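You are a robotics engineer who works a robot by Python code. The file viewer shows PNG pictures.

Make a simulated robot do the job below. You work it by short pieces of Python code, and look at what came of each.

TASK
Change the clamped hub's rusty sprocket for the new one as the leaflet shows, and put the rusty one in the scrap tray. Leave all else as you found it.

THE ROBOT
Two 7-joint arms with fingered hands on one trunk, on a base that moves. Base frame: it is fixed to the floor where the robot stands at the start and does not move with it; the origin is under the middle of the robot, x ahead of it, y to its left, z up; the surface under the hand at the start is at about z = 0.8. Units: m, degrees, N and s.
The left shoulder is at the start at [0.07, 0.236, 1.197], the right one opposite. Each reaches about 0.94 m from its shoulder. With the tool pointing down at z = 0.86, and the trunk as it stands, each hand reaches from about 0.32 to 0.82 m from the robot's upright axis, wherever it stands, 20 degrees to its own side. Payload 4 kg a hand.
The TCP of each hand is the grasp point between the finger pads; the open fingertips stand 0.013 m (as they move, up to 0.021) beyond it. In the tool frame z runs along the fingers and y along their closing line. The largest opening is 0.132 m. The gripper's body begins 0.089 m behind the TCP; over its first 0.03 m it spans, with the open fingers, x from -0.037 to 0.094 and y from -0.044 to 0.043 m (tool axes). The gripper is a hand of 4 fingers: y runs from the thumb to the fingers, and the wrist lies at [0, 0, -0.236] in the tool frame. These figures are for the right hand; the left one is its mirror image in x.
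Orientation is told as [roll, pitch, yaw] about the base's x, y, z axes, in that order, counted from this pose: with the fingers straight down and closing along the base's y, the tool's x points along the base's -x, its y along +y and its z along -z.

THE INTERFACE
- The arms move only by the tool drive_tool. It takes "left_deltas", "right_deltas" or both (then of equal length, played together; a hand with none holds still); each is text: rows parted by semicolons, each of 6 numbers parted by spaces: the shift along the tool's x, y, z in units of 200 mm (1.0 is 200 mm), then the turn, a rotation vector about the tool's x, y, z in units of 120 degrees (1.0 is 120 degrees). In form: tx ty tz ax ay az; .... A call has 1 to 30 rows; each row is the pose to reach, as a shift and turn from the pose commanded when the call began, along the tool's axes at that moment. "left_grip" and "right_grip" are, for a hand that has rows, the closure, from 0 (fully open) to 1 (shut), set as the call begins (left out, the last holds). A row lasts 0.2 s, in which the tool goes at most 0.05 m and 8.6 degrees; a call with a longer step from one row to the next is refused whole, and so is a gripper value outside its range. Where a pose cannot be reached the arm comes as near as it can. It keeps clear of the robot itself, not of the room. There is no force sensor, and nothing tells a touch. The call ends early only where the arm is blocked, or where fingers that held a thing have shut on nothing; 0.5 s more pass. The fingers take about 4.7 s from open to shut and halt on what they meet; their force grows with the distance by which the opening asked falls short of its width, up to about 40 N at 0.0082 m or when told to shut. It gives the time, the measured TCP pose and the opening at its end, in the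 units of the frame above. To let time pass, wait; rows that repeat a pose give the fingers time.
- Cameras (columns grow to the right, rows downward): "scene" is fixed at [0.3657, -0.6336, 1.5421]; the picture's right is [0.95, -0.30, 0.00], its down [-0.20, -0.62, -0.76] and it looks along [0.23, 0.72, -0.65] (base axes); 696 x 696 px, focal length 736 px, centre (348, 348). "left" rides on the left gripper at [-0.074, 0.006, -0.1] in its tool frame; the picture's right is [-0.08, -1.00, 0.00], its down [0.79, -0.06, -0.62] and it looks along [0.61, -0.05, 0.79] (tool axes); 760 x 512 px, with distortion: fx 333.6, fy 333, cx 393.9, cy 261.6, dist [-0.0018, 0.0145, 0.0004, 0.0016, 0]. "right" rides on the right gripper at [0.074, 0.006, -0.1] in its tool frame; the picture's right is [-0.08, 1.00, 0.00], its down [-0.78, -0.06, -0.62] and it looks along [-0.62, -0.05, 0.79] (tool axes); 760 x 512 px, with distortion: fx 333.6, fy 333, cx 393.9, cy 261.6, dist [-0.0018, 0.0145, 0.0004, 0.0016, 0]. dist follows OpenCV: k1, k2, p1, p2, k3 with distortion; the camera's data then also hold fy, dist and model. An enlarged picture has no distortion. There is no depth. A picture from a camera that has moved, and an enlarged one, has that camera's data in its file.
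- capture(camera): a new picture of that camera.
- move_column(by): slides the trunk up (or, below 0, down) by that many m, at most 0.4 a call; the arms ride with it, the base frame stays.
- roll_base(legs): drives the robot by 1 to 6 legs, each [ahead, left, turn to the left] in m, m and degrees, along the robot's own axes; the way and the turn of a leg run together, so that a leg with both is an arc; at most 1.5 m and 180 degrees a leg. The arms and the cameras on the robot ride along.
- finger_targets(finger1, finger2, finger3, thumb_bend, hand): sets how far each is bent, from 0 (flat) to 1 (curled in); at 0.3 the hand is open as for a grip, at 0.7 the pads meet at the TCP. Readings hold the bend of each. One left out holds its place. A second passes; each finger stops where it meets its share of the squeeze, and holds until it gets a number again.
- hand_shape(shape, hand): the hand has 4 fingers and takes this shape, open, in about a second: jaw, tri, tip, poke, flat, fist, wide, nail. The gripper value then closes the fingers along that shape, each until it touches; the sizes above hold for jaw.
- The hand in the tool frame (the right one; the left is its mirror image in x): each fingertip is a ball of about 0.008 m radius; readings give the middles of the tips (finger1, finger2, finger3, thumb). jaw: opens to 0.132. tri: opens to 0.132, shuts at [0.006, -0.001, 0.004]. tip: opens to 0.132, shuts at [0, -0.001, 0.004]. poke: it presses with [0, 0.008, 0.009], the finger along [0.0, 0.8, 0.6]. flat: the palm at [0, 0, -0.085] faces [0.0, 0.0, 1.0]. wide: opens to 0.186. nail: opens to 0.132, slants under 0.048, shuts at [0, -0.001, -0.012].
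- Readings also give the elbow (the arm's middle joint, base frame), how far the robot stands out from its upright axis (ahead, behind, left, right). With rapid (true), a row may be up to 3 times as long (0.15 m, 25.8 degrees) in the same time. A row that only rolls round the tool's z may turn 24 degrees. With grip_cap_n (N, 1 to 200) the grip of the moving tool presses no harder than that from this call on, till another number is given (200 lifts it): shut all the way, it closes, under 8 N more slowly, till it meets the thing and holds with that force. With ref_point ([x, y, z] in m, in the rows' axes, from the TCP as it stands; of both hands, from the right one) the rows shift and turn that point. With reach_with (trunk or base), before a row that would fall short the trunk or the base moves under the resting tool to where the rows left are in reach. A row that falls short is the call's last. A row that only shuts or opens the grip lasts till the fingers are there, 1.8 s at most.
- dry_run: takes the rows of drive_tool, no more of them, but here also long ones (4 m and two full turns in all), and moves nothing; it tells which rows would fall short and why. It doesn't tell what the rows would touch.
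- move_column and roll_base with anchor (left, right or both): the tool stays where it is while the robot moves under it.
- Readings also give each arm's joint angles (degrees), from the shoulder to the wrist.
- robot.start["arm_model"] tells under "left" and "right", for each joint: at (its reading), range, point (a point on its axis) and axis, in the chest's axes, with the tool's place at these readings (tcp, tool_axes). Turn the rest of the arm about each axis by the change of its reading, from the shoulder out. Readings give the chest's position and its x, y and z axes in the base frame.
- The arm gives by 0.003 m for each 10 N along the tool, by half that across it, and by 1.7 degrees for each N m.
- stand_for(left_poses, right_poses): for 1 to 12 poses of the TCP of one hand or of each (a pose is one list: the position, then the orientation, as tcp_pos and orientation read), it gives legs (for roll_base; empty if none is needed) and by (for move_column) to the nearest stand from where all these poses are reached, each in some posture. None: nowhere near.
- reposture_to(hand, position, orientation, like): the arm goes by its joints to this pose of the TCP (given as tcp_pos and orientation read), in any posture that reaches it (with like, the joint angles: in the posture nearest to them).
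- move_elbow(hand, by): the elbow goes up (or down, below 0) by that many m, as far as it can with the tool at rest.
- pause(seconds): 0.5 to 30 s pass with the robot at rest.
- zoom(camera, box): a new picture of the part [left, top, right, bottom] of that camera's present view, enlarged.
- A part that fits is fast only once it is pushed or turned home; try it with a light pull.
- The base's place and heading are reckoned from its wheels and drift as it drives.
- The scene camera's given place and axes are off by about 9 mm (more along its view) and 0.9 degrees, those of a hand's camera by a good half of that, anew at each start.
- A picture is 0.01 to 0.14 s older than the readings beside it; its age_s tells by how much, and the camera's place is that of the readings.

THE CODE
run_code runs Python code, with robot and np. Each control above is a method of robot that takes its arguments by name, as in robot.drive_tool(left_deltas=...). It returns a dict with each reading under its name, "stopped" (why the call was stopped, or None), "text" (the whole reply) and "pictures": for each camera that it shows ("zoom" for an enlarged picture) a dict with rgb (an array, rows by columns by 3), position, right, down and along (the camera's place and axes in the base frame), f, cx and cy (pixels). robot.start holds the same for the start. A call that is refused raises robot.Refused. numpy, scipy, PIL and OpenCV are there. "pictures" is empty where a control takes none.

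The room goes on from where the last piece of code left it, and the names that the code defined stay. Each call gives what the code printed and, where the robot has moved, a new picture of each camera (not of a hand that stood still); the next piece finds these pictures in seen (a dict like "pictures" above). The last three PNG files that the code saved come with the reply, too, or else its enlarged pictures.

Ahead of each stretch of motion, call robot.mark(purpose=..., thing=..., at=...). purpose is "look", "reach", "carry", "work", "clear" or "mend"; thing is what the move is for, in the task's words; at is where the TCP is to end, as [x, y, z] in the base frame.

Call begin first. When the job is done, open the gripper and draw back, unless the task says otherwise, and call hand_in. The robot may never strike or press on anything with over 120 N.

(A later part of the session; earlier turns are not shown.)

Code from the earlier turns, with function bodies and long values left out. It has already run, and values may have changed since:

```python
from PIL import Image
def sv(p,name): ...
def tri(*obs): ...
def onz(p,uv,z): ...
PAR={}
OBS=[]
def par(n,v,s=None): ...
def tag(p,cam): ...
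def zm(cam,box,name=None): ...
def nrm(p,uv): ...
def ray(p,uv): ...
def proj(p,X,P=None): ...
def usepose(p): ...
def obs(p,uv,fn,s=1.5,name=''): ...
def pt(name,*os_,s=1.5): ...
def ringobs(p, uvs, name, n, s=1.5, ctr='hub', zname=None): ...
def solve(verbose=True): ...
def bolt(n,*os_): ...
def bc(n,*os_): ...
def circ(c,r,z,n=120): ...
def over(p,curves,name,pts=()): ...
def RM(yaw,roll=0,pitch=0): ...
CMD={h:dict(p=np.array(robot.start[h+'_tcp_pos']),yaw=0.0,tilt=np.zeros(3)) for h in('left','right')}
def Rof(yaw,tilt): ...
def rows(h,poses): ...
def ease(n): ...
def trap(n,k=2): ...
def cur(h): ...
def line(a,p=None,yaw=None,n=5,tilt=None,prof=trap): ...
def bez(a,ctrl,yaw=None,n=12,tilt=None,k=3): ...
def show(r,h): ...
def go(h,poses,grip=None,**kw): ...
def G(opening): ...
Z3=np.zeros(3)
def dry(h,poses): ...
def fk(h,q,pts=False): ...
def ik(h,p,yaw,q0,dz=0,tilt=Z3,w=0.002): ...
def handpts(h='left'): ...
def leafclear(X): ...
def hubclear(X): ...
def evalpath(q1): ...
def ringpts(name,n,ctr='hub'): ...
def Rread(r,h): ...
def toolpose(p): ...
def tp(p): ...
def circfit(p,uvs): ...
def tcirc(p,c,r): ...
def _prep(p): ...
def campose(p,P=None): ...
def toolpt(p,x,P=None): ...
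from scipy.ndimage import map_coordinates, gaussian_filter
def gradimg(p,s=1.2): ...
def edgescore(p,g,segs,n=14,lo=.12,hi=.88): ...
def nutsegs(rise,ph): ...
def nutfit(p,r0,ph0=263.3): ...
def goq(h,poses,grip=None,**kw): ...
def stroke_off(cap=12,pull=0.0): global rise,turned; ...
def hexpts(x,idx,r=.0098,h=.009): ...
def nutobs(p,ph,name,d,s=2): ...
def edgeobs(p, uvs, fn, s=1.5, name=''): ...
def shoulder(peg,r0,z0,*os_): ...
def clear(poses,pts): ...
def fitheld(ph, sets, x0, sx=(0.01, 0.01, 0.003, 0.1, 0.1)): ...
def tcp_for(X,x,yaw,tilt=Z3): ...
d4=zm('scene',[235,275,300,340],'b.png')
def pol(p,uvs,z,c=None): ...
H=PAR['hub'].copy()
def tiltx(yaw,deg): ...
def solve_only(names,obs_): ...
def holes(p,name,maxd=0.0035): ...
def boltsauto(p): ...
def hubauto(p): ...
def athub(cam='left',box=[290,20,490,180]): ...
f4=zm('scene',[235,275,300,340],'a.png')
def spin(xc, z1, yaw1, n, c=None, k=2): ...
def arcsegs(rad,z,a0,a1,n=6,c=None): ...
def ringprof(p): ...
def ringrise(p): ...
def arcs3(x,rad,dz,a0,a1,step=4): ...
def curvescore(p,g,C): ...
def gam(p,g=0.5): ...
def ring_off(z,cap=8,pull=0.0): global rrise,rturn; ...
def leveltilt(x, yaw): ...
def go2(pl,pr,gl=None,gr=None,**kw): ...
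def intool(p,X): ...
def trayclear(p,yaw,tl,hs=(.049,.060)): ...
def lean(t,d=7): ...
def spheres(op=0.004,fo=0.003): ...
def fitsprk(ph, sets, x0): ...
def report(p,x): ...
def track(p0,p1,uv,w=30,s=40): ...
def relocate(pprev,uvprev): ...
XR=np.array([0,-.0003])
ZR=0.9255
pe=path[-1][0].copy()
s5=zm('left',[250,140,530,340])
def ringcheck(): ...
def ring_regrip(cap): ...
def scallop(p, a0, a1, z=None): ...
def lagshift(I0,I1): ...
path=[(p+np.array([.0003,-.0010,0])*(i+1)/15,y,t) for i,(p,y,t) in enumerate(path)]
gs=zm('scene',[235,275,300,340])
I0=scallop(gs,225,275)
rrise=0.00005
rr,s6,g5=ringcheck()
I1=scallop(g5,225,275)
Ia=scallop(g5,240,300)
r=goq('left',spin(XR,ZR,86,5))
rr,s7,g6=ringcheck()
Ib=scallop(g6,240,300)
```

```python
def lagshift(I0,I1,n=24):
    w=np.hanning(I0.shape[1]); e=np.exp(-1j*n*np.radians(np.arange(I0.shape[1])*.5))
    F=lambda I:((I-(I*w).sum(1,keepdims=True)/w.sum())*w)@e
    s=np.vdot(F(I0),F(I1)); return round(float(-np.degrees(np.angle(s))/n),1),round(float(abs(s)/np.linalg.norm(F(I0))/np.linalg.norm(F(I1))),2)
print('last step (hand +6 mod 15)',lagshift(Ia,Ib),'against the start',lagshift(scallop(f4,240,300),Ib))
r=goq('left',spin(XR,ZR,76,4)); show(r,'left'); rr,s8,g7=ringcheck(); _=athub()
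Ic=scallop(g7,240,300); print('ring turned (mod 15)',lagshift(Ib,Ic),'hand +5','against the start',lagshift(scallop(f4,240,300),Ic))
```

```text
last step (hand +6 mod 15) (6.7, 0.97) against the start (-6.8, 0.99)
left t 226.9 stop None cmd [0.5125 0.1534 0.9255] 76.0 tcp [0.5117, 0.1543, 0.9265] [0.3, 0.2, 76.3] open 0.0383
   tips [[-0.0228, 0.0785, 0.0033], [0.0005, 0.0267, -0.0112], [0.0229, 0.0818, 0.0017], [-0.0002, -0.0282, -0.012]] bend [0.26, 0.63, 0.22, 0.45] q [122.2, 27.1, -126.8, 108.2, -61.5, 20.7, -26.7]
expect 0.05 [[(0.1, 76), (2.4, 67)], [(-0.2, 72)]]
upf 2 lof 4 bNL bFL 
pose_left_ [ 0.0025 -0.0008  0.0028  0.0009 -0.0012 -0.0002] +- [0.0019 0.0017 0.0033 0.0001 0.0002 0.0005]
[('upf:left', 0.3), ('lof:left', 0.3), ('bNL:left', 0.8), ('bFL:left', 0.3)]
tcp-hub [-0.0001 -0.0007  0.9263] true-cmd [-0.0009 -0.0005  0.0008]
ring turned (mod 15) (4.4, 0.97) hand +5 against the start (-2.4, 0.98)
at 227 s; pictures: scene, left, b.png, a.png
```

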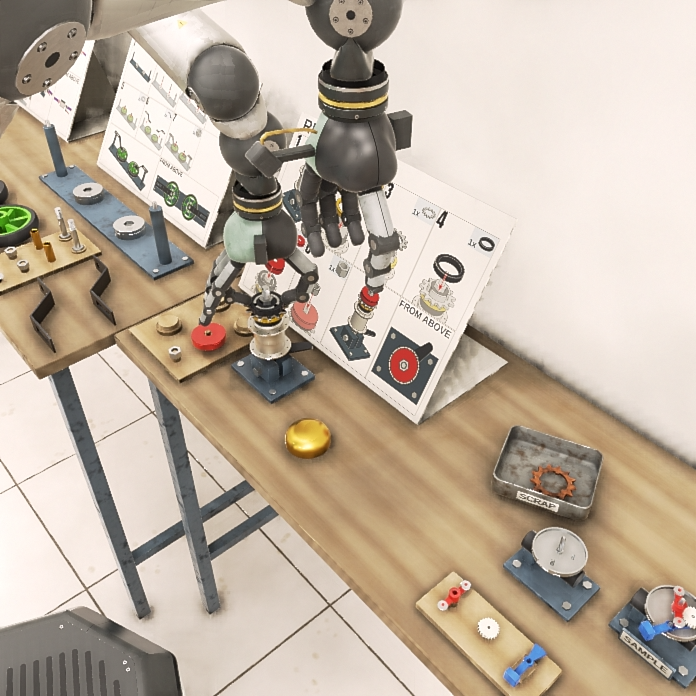

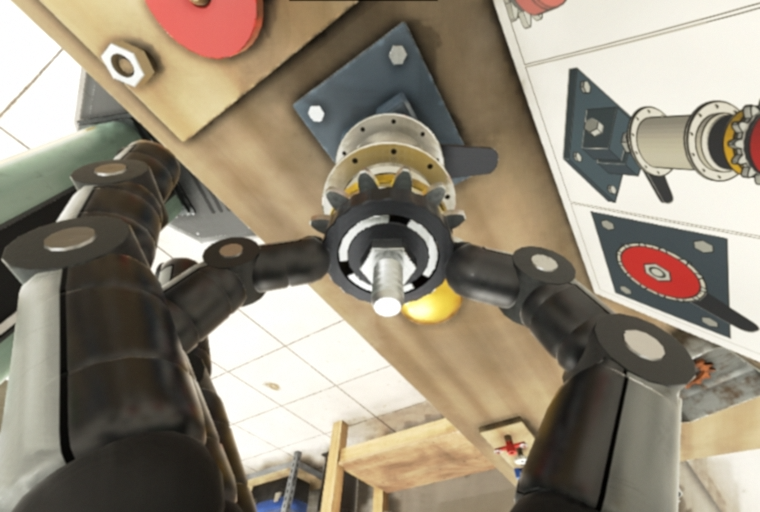

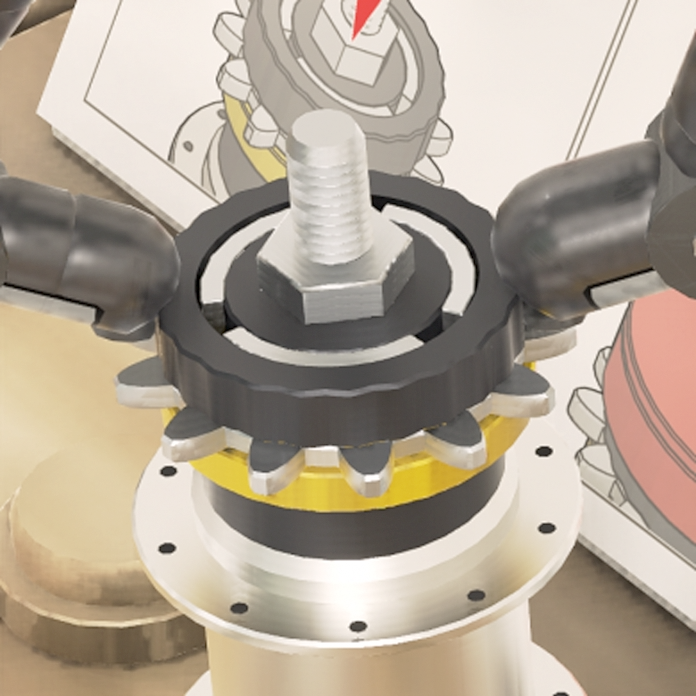

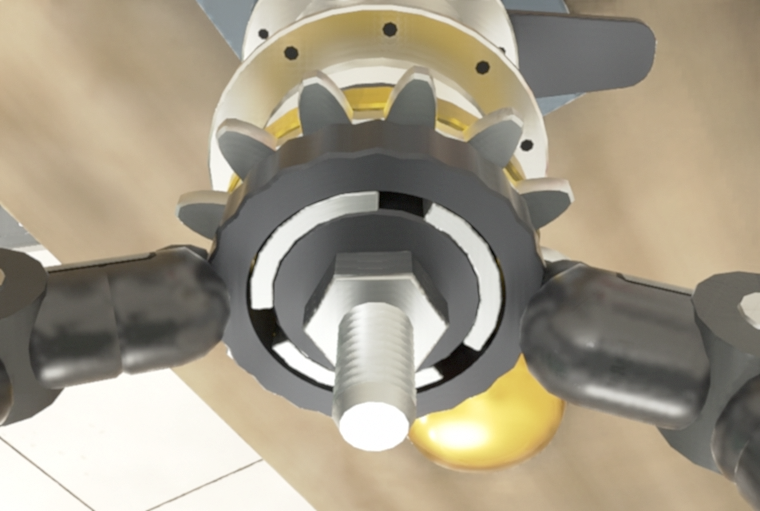

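```python
def fine(p):
    g=gradimg(p); zs=np.arange(-.0006,.0008,.00002); sc=np.array([edgescore(p,g,arcsegs(PAR['ringI'][0],PAR['ringT'][0]+z,225,290,10),n=4) for z in zs]); return round(float(zs[sc.argmax()]*1000),2)
print('start',fine(f4),fine(d4),'now',fine(g5),fine(g6),fine(g7))
for i in range(4):
    r=goq('left',spin(XR,ZR,CMD['left']['yaw']-22,4)); show(r,'left'); rr,s8,g7=ringcheck(); p_,k=athub()
    Id=scallop(g7,225,285); d,q=lagshift(Ic,Id); Ic=Id
    print('ring turned (mod 15)',d,q,'hand -7','height',fine(g7))
    if abs((d+7+7.5)%15-7.5)>2.5: break
```

```text
start 0.08 0.06 now 0.14 0.06 0.06
left t 228.1 stop None cmd [0.5126 0.1535 0.9255] 54.0 tcp [0.5117, 0.1543, 0.9265] [0.2, 0.1, 54.2] open 0.0383
   tips [[-0.0229, 0.0777, 0.005], [0.0005, 0.0267, -0.0112], [0.0229, 0.0818, 0.0017], [-0.0002, -0.0282, -0.012]] bend [0.26, 0.63, 0.22, 0.45] q [121.9, 27.1, -126.3, 108.1, -62.1, 20.5, -48.8]
expect 0.05 [[(0.0, 76), (2.4, 66)], [(-0.3, 74)]]
upf 2 lof 4 bNL bFL 
pose_left_ [-0.0013  0.0001 -0.001   0.0007 -0.0013 -0.    ] +- [0.0018 0.0017 0.0031 0.0001 0.0002 0.0005]
[('upf:left', 0.2), ('lof:left', 0.2), ('bNL:left', 0.4), ('bFL:left', 0.4)]
tcp-hub [-0.0005 -0.0009  0.9257] true-cmd [-0.0014 -0.0008  0.0002]
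ring turned (mod 15) 7.4 0.86 hand -7 height -0.02
left t 229.3 stop None cmd [0.5127 0.1536 0.9255] 32.0 tcp [0.5117, 0.1544, 0.9267] [0.1, 0.4, 32.4] open 0.0378
   tips [[-0.0229, 0.0777, 0.005], [0.0005, 0.0267, -0.0112], [0.0229, 0.0818, 0.0017], [-0.0002, -0.0282, -0.012]] bend [0.26, 0.63, 0.22, 0.45] q [121.1, 27.7, -125.2, 107.8, -63.1, 20.3, -71.2]
expect 0.05 [[(-0.1, 76), (2.4, 64)], [(-0.4, 52), (8.8, 31)]]
upf 2 lof 4 bFL 
pose_left_ [-0.0001  0.0011  0.0069 -0.0006 -0.0006  0.0002] +- [0.0019 0.0019 0.0035 0.0002 0.0002 0.0005]
[('upf:left', 0.2), ('lof:left', 0.2), ('bFL:left', 0.4)]
tcp-hub [-0.0007 -0.0005  0.9261] true-cmd [-0.0016 -0.0005  0.0006]
ring turned (mod 15) -5.1 0.97 hand -7 height -0.1
left t 230.4 stop None cmd [0.5128 0.1537 0.9255] 10.0 tcp [0.5123, 0.1541, 0.9288] [-0.3, 0.1, 10.7] open 0.0382
   tips [[-0.0229, 0.0777, 0.005], [0.0002, 0.0269, -0.0108], [0.0229, 0.0818, 0.0017], [-0.0002, -0.0282, -0.012]] bend [0.26, 0.62, 0.22, 0.45] q [122.6, 27.1, -127.1, 108.3, -61.1, 20.9, -92.2]
expect 0.05 [[(-0.2, 59), (2.4, 39)], [(-0.4, 58)]]
upf 2 lof 5 bFL bFR 
pose_left_ [ 0.0011  0.0042  0.0129 -0.0013  0.0001 -0.0002] +- [0.0017 0.002  0.0033 0.0002 0.0001 0.0005]
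[('upf:left', 0.4), ('lof:left', 5.5), ('bFL:left', 0.3), ('bFR:left', 0.9)]
tcp-hub [-0.0012 -0.0006  0.9283] true-cmd [-0.0022 -0.0006  0.0028]
ring turned (mod 15) -7.4 0.84 hand -7 height -0.2
left t 231.6 stop None cmd [0.5129 0.1537 0.9255] -12.0 tcp [0.5101, 0.1542, 0.93] [-0.1, 0.1, -11.1] open 0.0383
   tips [[-0.0229, 0.0777, 0.005], [0.0002, 0.0269, -0.0108], [0.0228, 0.0824, 0.0034], [-0.0002, -0.0282, -0.012]] bend [0.26, 0.63, 0.22, 0.45] q [122.3, 27.3, -126.6, 108.3, -61.6, 20.7, -113.9]
expect 0.05 [[(0.1, 10), (2.3, 10), (4.2, 13), (4.6, 13), (5.6, 11), (7.6, 18), (8.4, 17)], [(-0.4, 40)]]
upf 3 lof 4 bFL bFR 
pose_left_ [ 0.0008 -0.0008  0.0003  0.0007 -0.0004  0.0006] +- [0.0016 0.0017 0.0027 0.0002 0.0001 0.0004]
[('upf:left', 0.4), ('lof:left', 0.2), ('bFL:left', 0.3), ('bFR:left', 0.5)]
tcp-hub [-0.0026  0.0003  0.928 ] true-cmd [-0.0038  0.0003  0.0025]
ring turned (mod 15) 0.3 0.43 hand -7 height 0.14
at 232 s; pictures: scene, left, b.png, a.png
```

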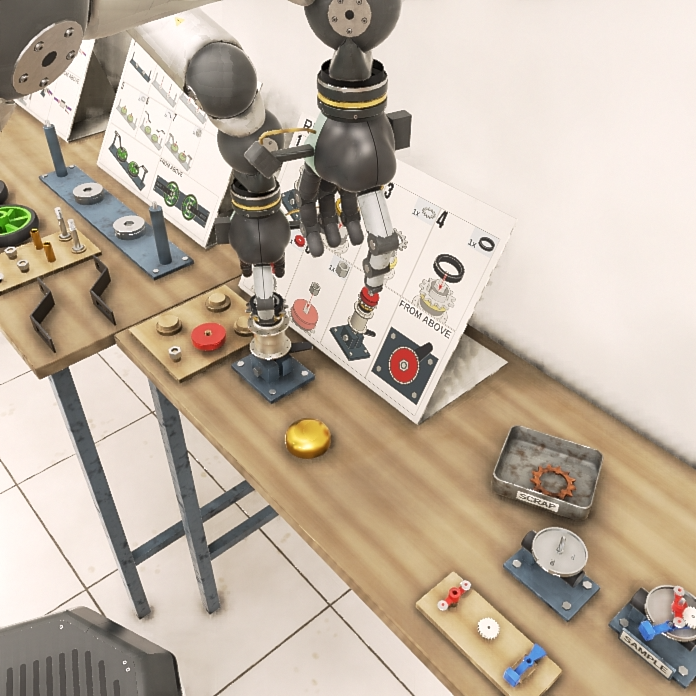

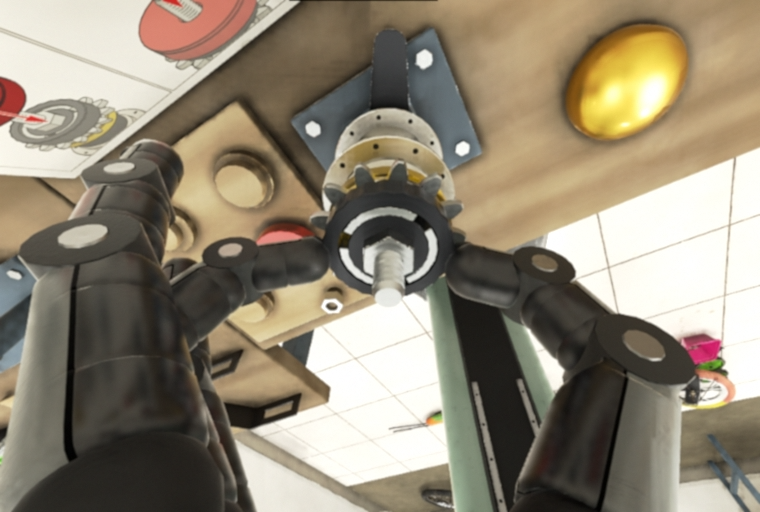

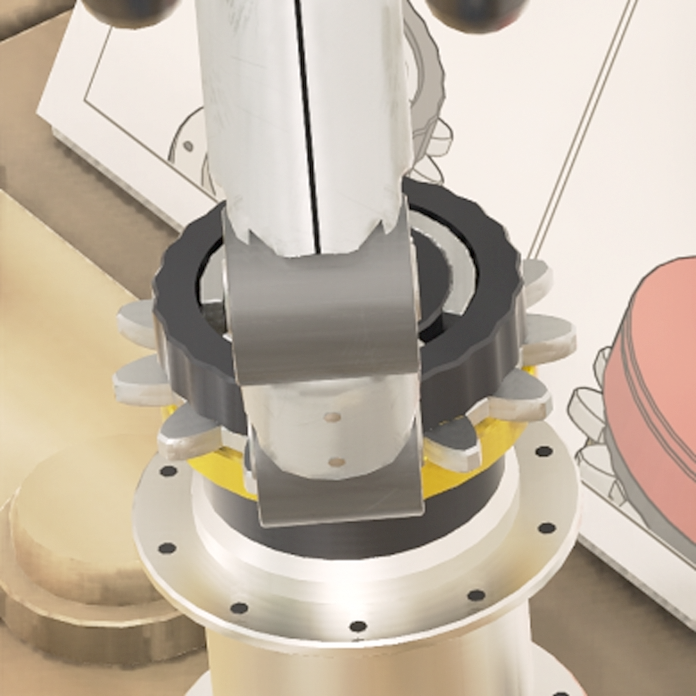

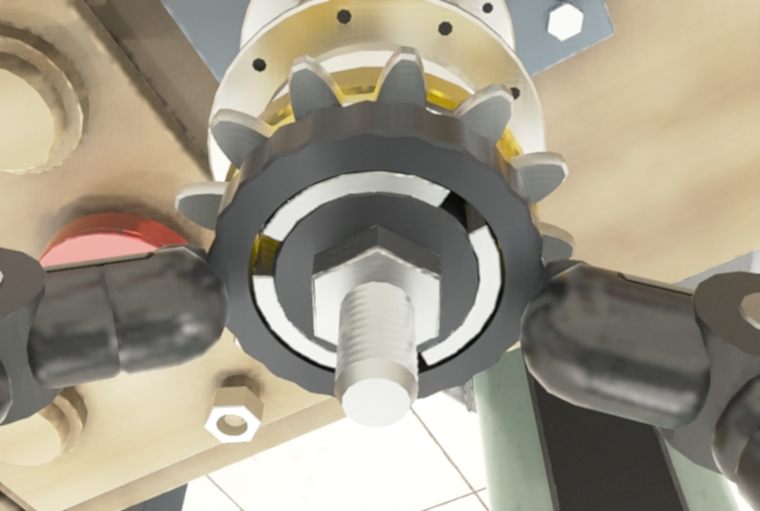

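```python
g8=g7; rA=zm('right',[610,20,750,115])
r=goq('left',line(cur('left'),CMD['left']['p']+[-.001,0,0],-20,n=3)); show(r,'left'); rr,s9,g7=ringcheck(); p_,k=athub()
print('hand -8; ring',lagshift(scallop(g8,295,345),scallop(g7,295,345)),lagshift(scallop(g8,150,205),scallop(g7,150,205)))
```

```text
left t 232.5 stop None cmd [0.5119 0.1537 0.9255] -20.0 tcp [0.5082, 0.1555, 0.9299] [-0.1, 0.3, -19.1] open 0.0383
   tips [[-0.0229, 0.0777, 0.005], [0.0002, 0.0269, -0.0108], [0.0228, 0.0824, 0.0034], [-0.0002, -0.0282, -0.012]] bend [0.26, 0.62, 0.22, 0.45] q [122.8, 27.0, -127.4, 108.6, -61.0, 21.1, -121.7]
expect 0.05 [[(-0.1, 40), (2.3, 34), (7.2, 26)], [(-0.4, 40), (4.6, 24), (5.0, 24), (5.2, 23), (5.9, 25)]]
upf 4 lof 4 bFL bNR bFR 
pose_left_ [ 0.0002 -0.0013  0.0088  0.0002 -0.0006  0.0001] +- [0.0015 0.0015 0.0023 0.0001 0.0001 0.0004]
[('upf:left', 0.2), ('lof:left', 0.2), ('bFL:left', 0.5), ('bNR:left', 0.4), ('bFR:left', 0.5)]
tcp-hub [-0.0052  0.0015  0.9283] true-cmd [-0.0054  0.0015  0.0028]
hand -8; ring (-0.1, 0.99) (0.2, 0.22)
at 232 s; pictures: scene, left, b.png, a.png
```

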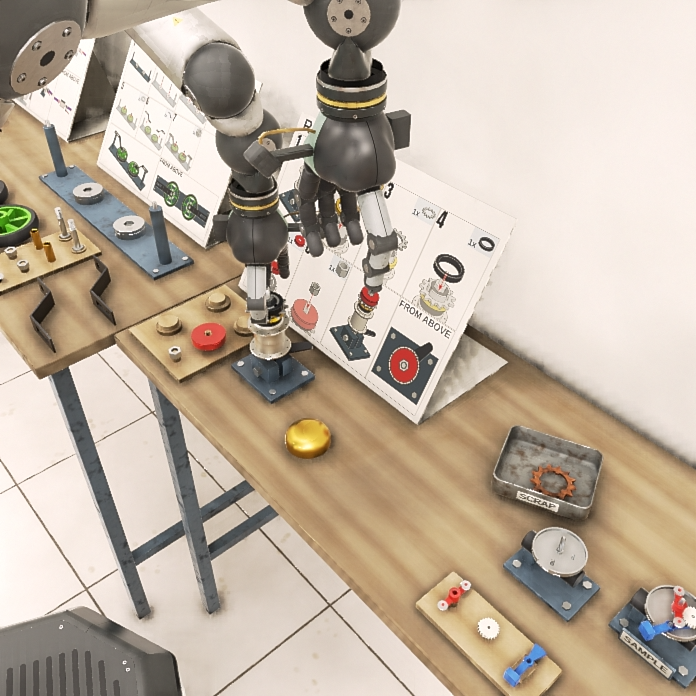

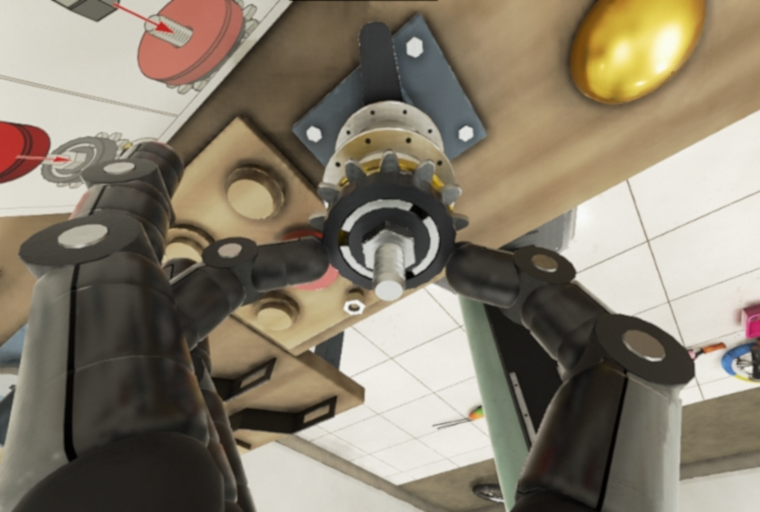

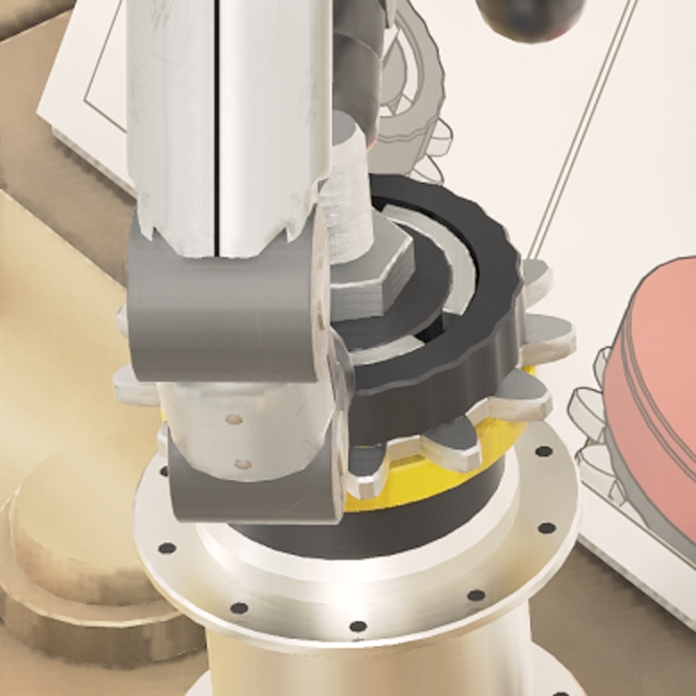

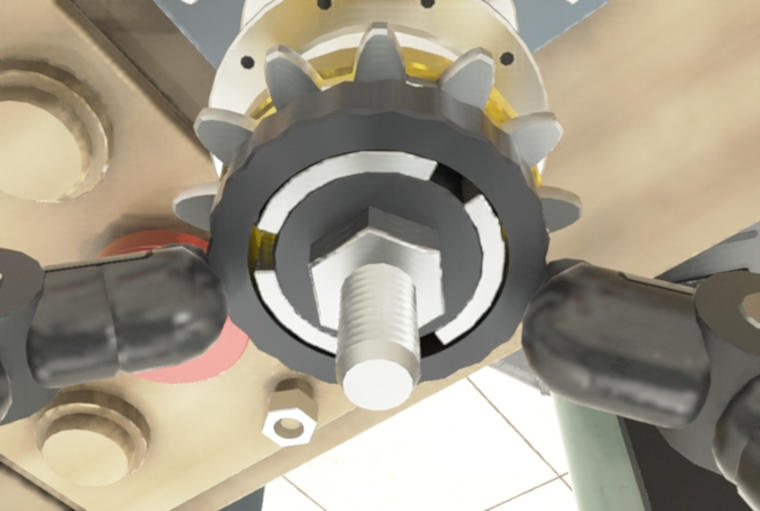

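```python
a=cur('left'); robot.mark(purpose='clear',thing='black ring',at=list(a[0]+[0,0,.065]))
r=goq('left',[a]+line(a,a[0]+[-.004,.004,.065],-15,n=5),G(0.052))
r=robot.hand_shape(shape='jaw',hand='left')
tg=np.r_[PAR['pegC'][:2],.8295]+[.0015,-.0004,0]
a=cur('left'); path=bez(a,[[.46,.21,1.01],[tg[0]-.004,tg[1]+.004,1.0],[tg[0],tg[1],.93],tg],-5,n=16)
print(clear(path,[[0,-.07,.015],[0,-.06,.015],[0,-.075,-.04],[-.09,-.015,-.08],[-.06,-.015,-.08]]))
robot.mark(purpose='reach',thing='red cap',at=list(tg))
r=go('left',path,G(0.066))
u1=zm('left',[270,140,510,340],'a.png'); u2=zm('scene',[160,280,260,380],'b.png'); g7=zm('scene',[235,275,300,340],'c.png'); print('ring height',fine(g7),tp(u1))
```

```text
[0.031 0.03  0.031 0.034 0.037 0.041 0.044 0.048 0.052 0.054 0.054 0.039 0.034 0.035 0.035 0.036]
left t 239.4 stop None cmd [0.4369 0.2406 0.8295] -5.0 tcp [0.4365, 0.2415, 0.8299] [-0.3, 0.3, -5.0] open 0.0652
   tips [[-0.0234, 0.0415, 0.0044], [0.0002, 0.0404, 0.0048], [0.0235, 0.0411, 0.0043], [-0.0004, -0.042, 0.0041]] bend [0.5, 0.5, 0.5, 0.5] q [108.5, 47.1, -124.8, 121.3, -65.6, 0.4, -114.6]
ring height 0.02 (array([0.4337, 0.2427, 0.8299]), array([-0.39,  0.5 , -4.95]))
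at 239 s; pictures: scene, left, a.png, b.png, c.png
```

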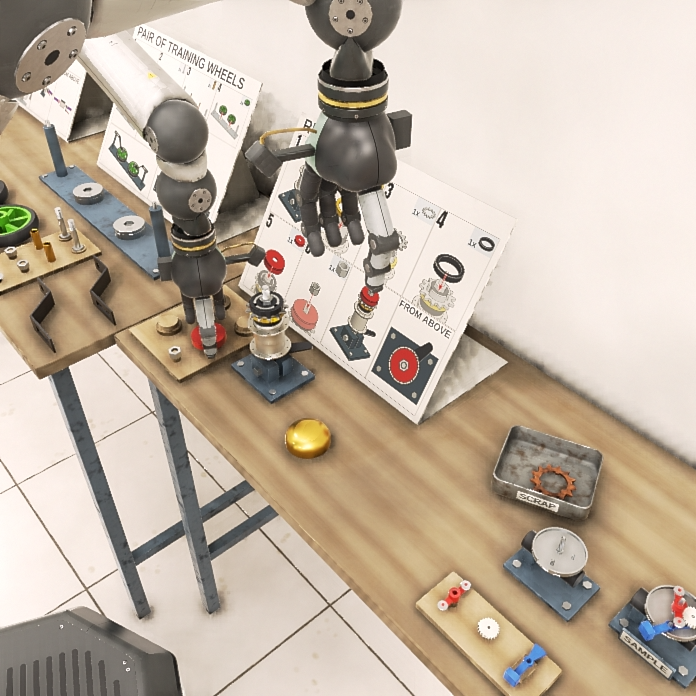

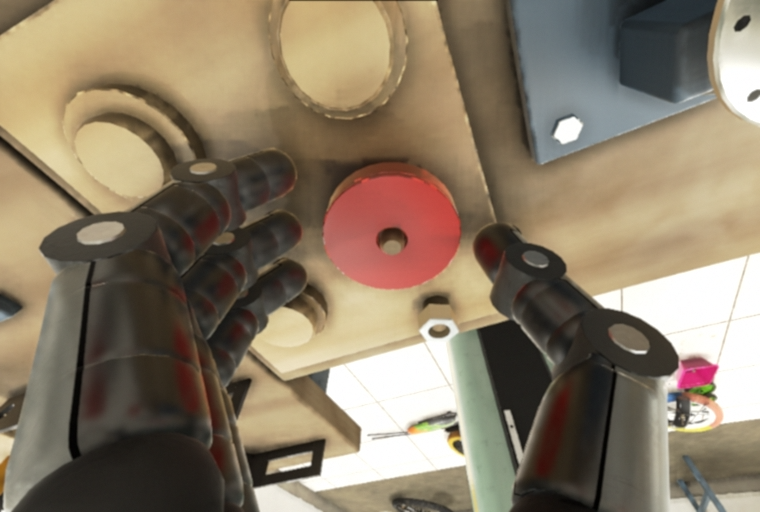

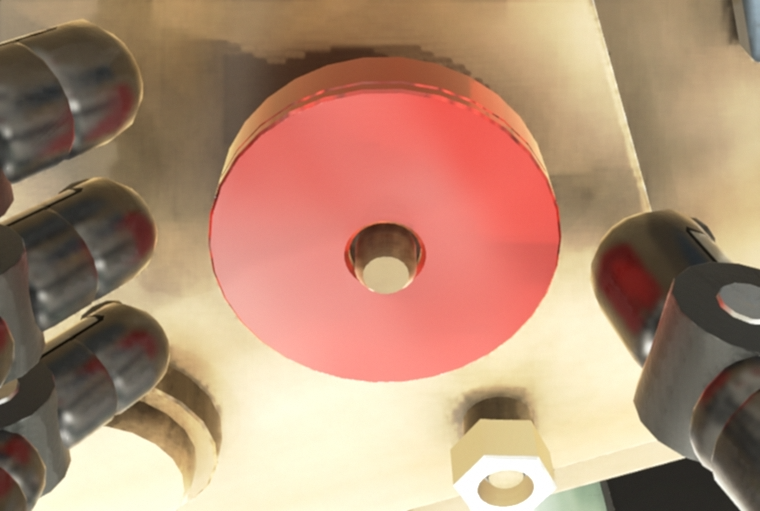

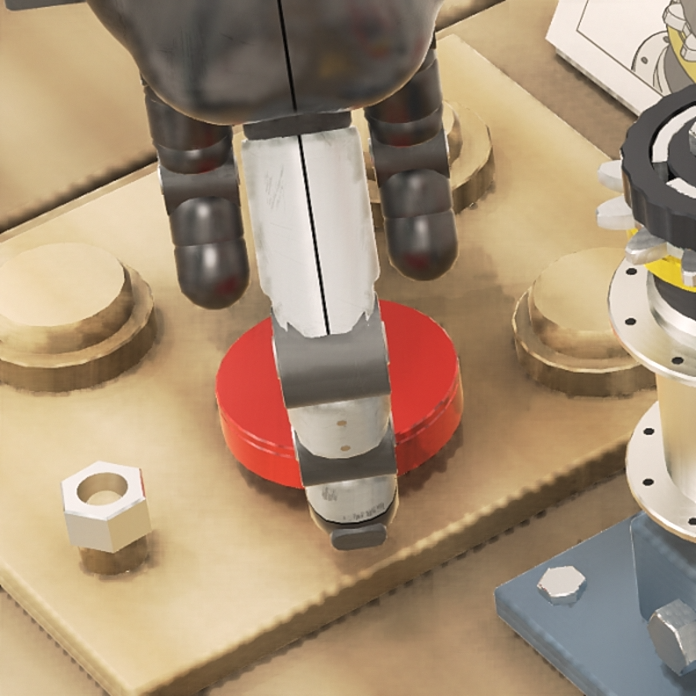

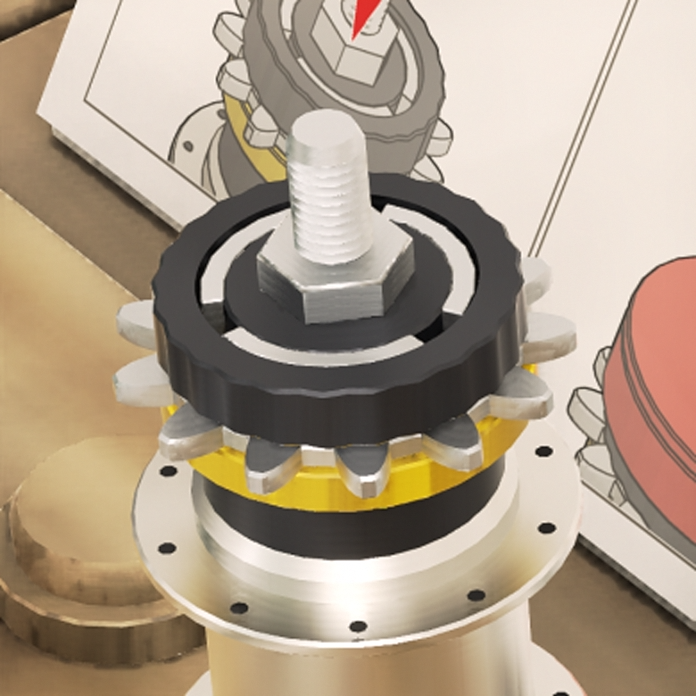

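```python
print(ringrise(g7),lagshift(scallop(g8,295,345),scallop(g7,295,345)))
x=fitheld(u1,[(u1,[(385,381),(300,358),(470,358),(535,305),(560,240),(209,240),(235,305),(385,91),(300,116),(470,109),(530,158)],.0258,.0003)],np.array([0,0,.002,0,0.]),sx=(.01,.01,.001,.005,.005))
d=Rof(-5,Z3)@(x[:3]-[-.0002,-.0008,.001]); print(d)
tg=CMD['left']['p']+d
r=go('left',line(cur('left'),tg,n=2),G(0.060))
r=go('left',[cur('left')],1.0,grip_cap_n=10)
assert 0.036<r['left_opening']<0.046
u3=zm('left',[270,140,510,340])
te=tcp_for(np.r_[H,.958+.003+.004],[-.0002,-.0008,.001],62)+[.0016,-.0002,-.0003]
a=cur('left'); path=line(a,a[0]+[0,0,.02],n=3,prof=lambda n:np.array([.12,.45,1]))
path+=bez(path[-1],[[a[0][0]-.004,a[0][1]+.004,.95],[a[0][0],a[0][1],1.03],[te[0],te[1],1.04],[te[0],te[1],1.01],te],62,n=16)
print(clear(path,[[0,-.035,.015],[0,-.06,-.04],[-.026,0,.013],[-.018,-.018,.013],[-.09,-.015,-.08]]))
robot.mark(purpose='carry',thing='red cap',at=[H[0],H[1],.944])
r=goq('left',path); show(r,'left')
u4=zm('left',[270,120,510,320],'a.png'); u5=zm('scene',[225,245,310,330],'b.png'); u6=zm('right',[610,20,750,115],'c.png'); p_,ku=athub()
```

```text
[[(0.0, 81), (2.3, 69)], [(-0.2, 65), (8.8, 38)]] (0.4, 0.85)
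held [-0.0004 -0.0012  0.0045] tilt [-0.1 -0.3] rms 1.48
[ 0.0002 -0.0004 -0.0035]
left t 240.3 stop None cmd [0.4371 0.2402 0.826 ] -5.0 tcp [0.4351, 0.2416, 0.8267] [-0.3, 0.3, -5.0] open 0.0602
   tips [[-0.0228, 0.039, 0.0057], [0.0009, 0.0383, 0.0048], [0.0233, 0.0398, 0.0048], [0.0004, -0.0401, 0.0036]] bend [0.51, 0.51, 0.51, 0.53] q [108.0, 46.9, -124.8, 121.2, -65.3, 0.0, -114.6]
left t 242.5 stop None cmd [0.4371 0.2402 0.826 ] -5.0 tcp [0.4351, 0.2416, 0.8268] [-0.3, 0.3, -5.0] open 0.0409
   tips [[-0.0229, 0.0224, 0.0055], [-0.0006, 0.0315, 0.005], [0.0236, 0.02, 0.0044], [-0.0004, -0.0331, 0.0024]] bend [0.62, 0.56, 0.63, 0.55] q [108.0, 46.9, -124.8, 121.2, -65.3, 0.0, -114.6]
[0.035 0.035 0.035 0.038 0.042 0.047 0.042 0.043 0.031 0.029 0.037 0.042 0.042 0.037 0.028 0.017 0.007 0.    0.   ]
left t 246.7 stop None cmd [0.5125 0.1537 0.9657] 62.0 tcp [0.5101, 0.1539, 0.9654] [0.2, 0.2, 62.3] open 0.0409
   tips [[-0.0229, 0.0224, 0.0055], [-0.0006, 0.0315, 0.005], [0.0236, 0.02, 0.0044], [-0.0004, -0.0331, 0.0024]] bend [0.62, 0.56, 0.63, 0.55] q [122.4, 29.5, -119.4, 107.5, -69.9, 22.9, -43.0]
upf 3 lof 4 bNL bFL 
pose_left_ [-0.0006 -0.0001 -0.0015 -0.0004 -0.001   0.0007] +- [0.0019 0.0018 0.0033 0.0002 0.0003 0.0006]
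[('upf:left', 0.3), ('lof:left', 0.3), ('bNL:left', 0.5), ('bFL:left', 0.2)]
tcp-hub [-0.0016 -0.0004  0.9647] true-cmd [-0.0024 -0.0004 -0.001 ]
at 247 s; pictures: scene, left, a.png, b.png, c.png
```

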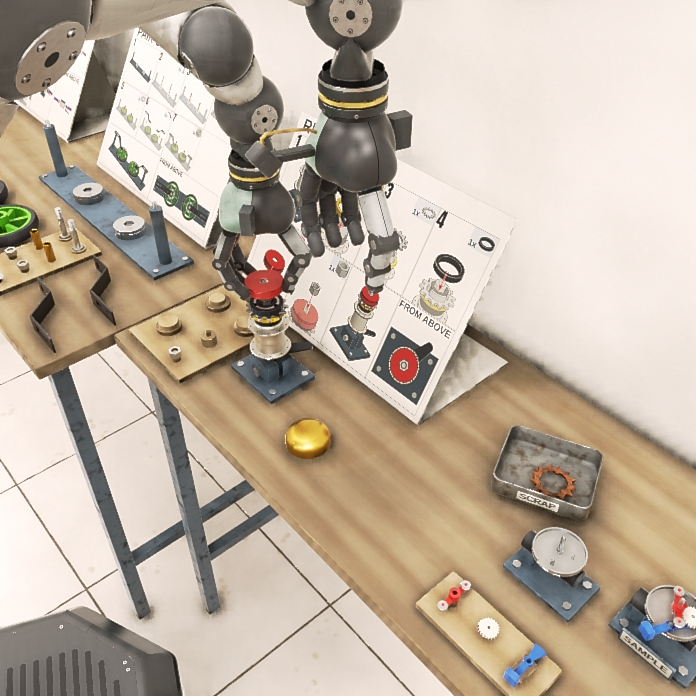

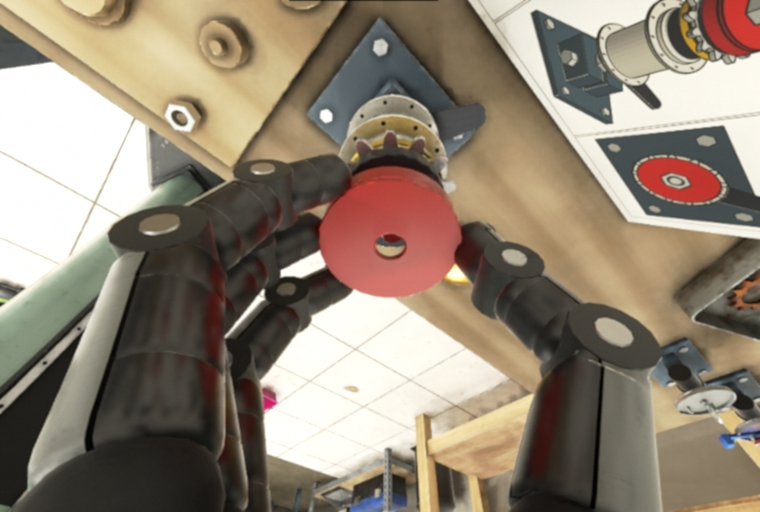

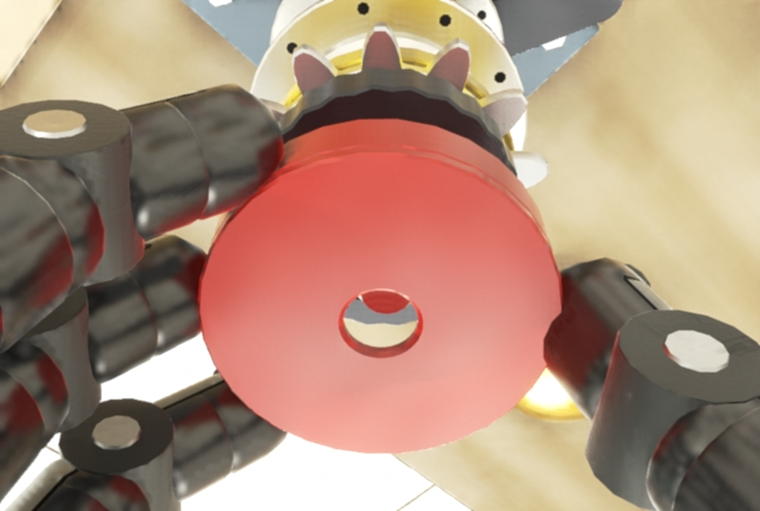

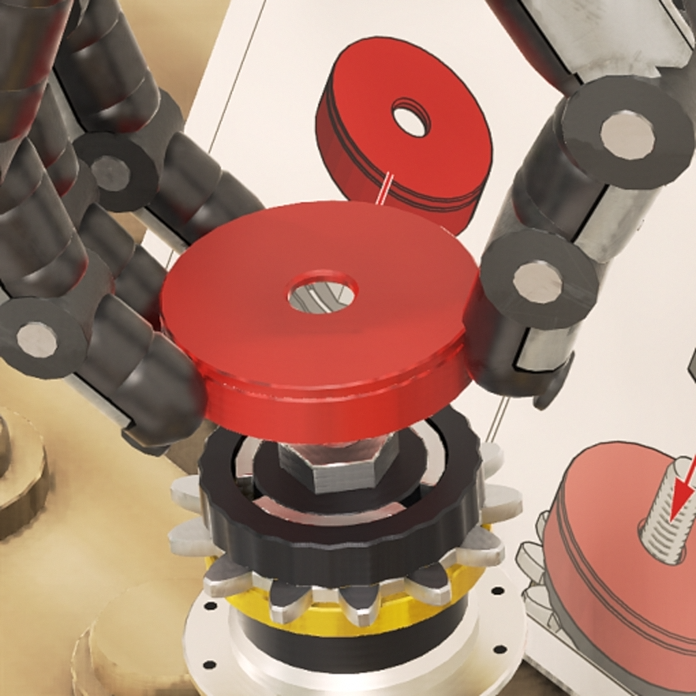

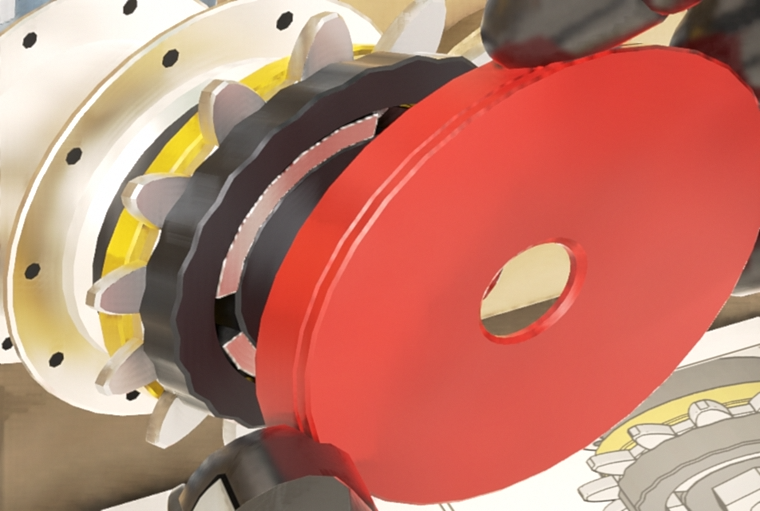

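```python
def fine2(p,rad,z0,a0,a1):
    g=gradimg(p); zs=np.arange(-.0008,.0008,.00002); sc=np.array([edgescore(p,g,arcsegs(rad,z0+z,a0,a1,10),n=4) for z in zs]); return round(float(zs[sc.argmax()]*1000),2)
for nm,p in(('start',d4),('start2',f4),('110',g5),('86',g6),('-12',g8),('now',g7)):
    print(nm,fine2(p,.0179,.9347,235,290),fine2(p,.0232,.9347,35,65),fine2(p,.0232,.9347,105,135),'driver',fine2(p,.0144,.934,20,50),fine2(p,.0172,.934,20,50),'flange',fine2(p,.0285,.899,235,290))
Image.fromarray(np.hstack([gam(p,.7)['rgb'][160:480,380:560] for p in(d4,g8,g7)])).resize((1350,800),Image.BICUBIC).save('a.png')
k=len(OBS); ringobs(u6,[(285,20),(170,58),(73,156),(32,271),(56,359)],'upf',10,1.2); ringobs(u6,[(130,6),(30,40)],'lof',10,1.2); solve_only([u6['pid']],OBS[k:])
capH=fitheld(u4,[(u4,[(338,322),(352,297),(381,289),(410,298),(423,323),(410,348),(381,358),(352,348)],.0061,0),(u5,[(285,294),(322,269),(360,290),(324,314)]*6,.0061,0),(u6,[(479,315),(505,262),(556,237),(587,268),(558,322),(508,344)]*6,.0061,0)],np.array([-.0002,-.0008,.0005,0,0.]),sx=(.01,.01,.002,.02,.02))
c=report(u4,capH)
x=fitheld(u4,[(u4,[(381,453),(300,434),(470,428),(535,365),(561,300),(202,295),(222,362),(381,152),(300,175),(470,174),(530,225)],.0258,.0003),(u5,[(161,300),(200,240),(320,200),(430,220),(322,386),(240,378),(420,358)]*6,.0258,.0003)],capH); report(u4,x)
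```

```text
start 0.08 -0.3 -0.2 driver 0.14 0.12 flange -0.18
start2 0.1 0.78 -0.24 driver 0.04 -0.06 flange -0.18
110 0.16 -0.22 -0.16 driver 0.0 0.1 flange -0.18
86 0.08 -0.3 -0.24 driver 0.02 0.1 flange -0.18
-12 -0.8 -0.5 -0.4 driver -0.06 0.14 flange -0.18
now 0.02 -0.34 -0.26 driver 0.14 0.12 flange -0.18
pose_right [ 0.0016  0.0002 -0.     -0.      0.0008  0.0009] +- [0.0021 0.0019 0.0031 0.0007 0.0007 0.0007]
[('upf:right', 0.3), ('lof:right', 0.4)]
held [-0.0021 -0.0003 -0.003 ] tilt [ 0.2 -0.8] rms 0.31
centre-hub (mm) [ -0.35   1.36 967.71] lean of axis (deg) [-0.1 -0.4]
held [-0.0025  0.     -0.003 ] tilt [ 1.2 -0.8] rms 1.48
centre-hub (mm) [ -0.46   1.81 967.68] lean of axis (deg) [-1.1  0. ]
at 247 s; pictures: a.png
```

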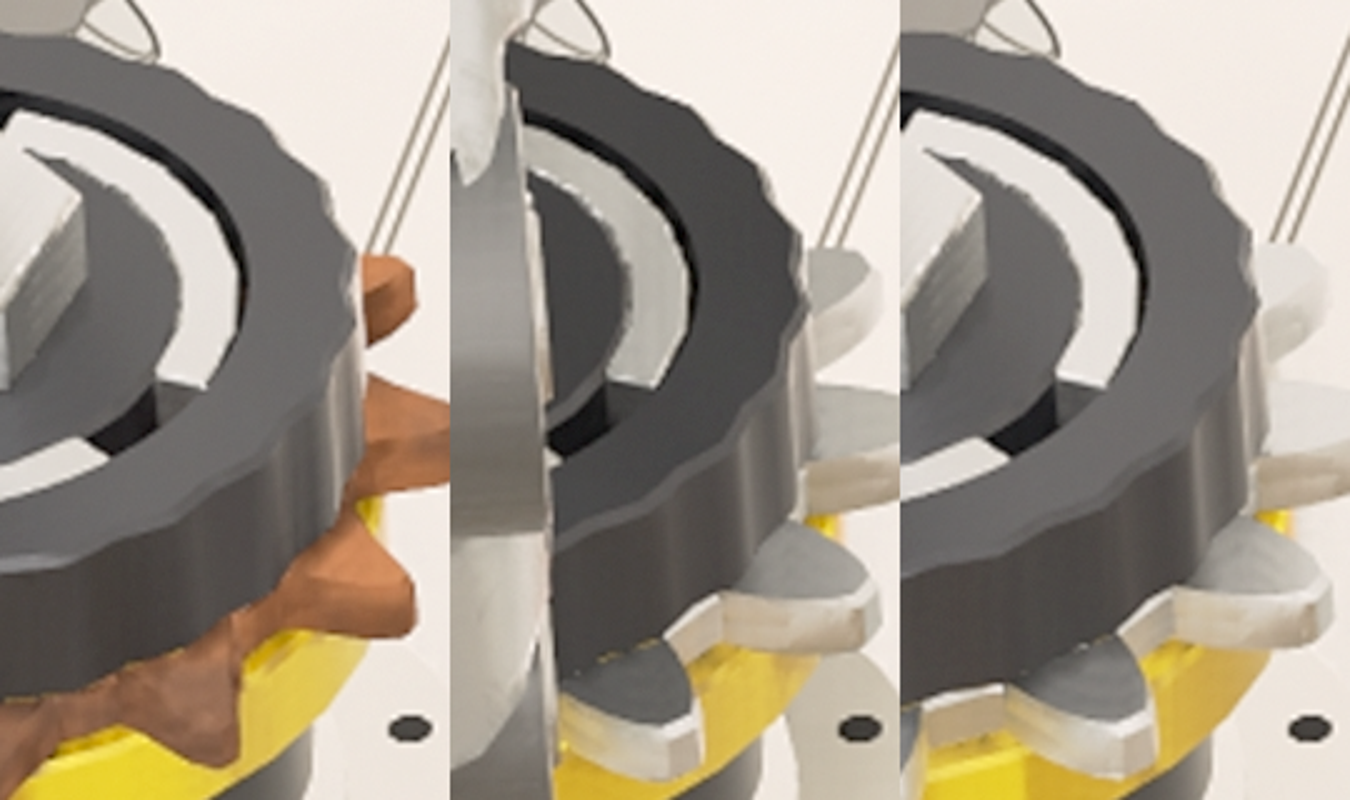

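```python
a=cur('left'); e=np.array([.0004,-.0014,0])
r=go('left',[(a[0]+e*s+[0,0,-z],a[1],a[2]) for s,z in((.6,.001),(1,.003),(1,.0055),(1,.008),(1,.0105),(1,.012))])
u7=zm('left',[270,120,510,320],'c.png'); _=athub(); c=report(u7,capH)
def redc(p):
    im=p['rgb'].astype(int); m=(im[...,0]-im[...,1]>55); col=np.where(m[:,300:330].mean(1)>.6)[0]; col2=np.where(m[:,440:470].mean(1)>.6)[0]; return col.max(),col2.max()
print(redc(u4),redc(u7))
if max(abs(np.array(redc(u4))-redc(u7)))<5 and c[2]<.9572:
    r=go('left',line(cur('left'),CMD['left']['p']+[0,0,-(c[2]-.9427)],n=6))
u7=zm('left',[270,120,510,320],'a.png'); _=athub(); c=report(u7,capH); u8=zm('scene',[235,275,300,340])
over(u8,[circ(H,.026,.9430),circ(H,.026,.9312)],'b.png')
```

```text
left t 248.2 stop None cmd [0.5129 0.1523 0.9537] 62.0 tcp [0.5107, 0.1545, 0.9536] [0.2, 0.2, 62.1] open 0.0409
   tips [[-0.0229, 0.0224, 0.0055], [-0.0006, 0.0315, 0.005], [0.0236, 0.02, 0.0044], [-0.0004, -0.0331, 0.0024]] bend [0.62, 0.56, 0.63, 0.55] q [121.1, 29.4, -119.8, 107.5, -69.1, 21.6, -42.9]
upf 3 lof 4 bNL bFL 
pose_left_ [ 0.0001 -0.0004 -0.0031  0.0009 -0.0006  0.0004] +- [0.0019 0.0018 0.0031 0.0002 0.0002 0.0005]
[('upf:left', 0.3), ('lof:left', 0.3), ('bNL:left', 0.5), ('bFL:left', 0.4)]
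tcp-hub [-0.001  -0.0014  0.9542] true-cmd [-0.0022  0.      0.0005]
centre-hub (mm) [  0.26   0.37 957.14] lean of axis (deg) [-0.2 -0.5]
(np.int64(440), np.int64(438)) (np.int64(440), np.int64(438))
left t 249.7 stop None cmd [0.5129 0.1523 0.9393] 62.0 tcp [0.5116, 0.1536, 0.9413] [0.2, 0.2, 62.1] open 0.0408
   tips [[-0.0229, 0.0224, 0.0055], [-0.0006, 0.0315, 0.005], [0.0236, 0.02, 0.0044], [-0.0004, -0.0331, 0.0024]] bend [0.62, 0.56, 0.63, 0.56] q [119.6, 29.3, -120.2, 107.5, -68.3, 20.0, -42.6]
upf 3 lof 4 bNL bFL 
pose_left_ [-0.0008 -0.     -0.0007 -0.0005 -0.0005 -0.0001] +- [0.0017 0.0017 0.003  0.0001 0.0002 0.0005]
[('upf:left', 0.2), ('lof:left', 0.2), ('bNL:left', 0.6), ('bFL:left', 0.5)]
tcp-hub [-0.0009 -0.0011  0.94  ] true-cmd [-0.0021  0.0003  0.0008]
centre-hub (mm) [  0.35   0.62 943.01] lean of axis (deg) [-0.2 -0.5]
at 250 s; pictures: scene, left, c.png, a.png, b.png
```

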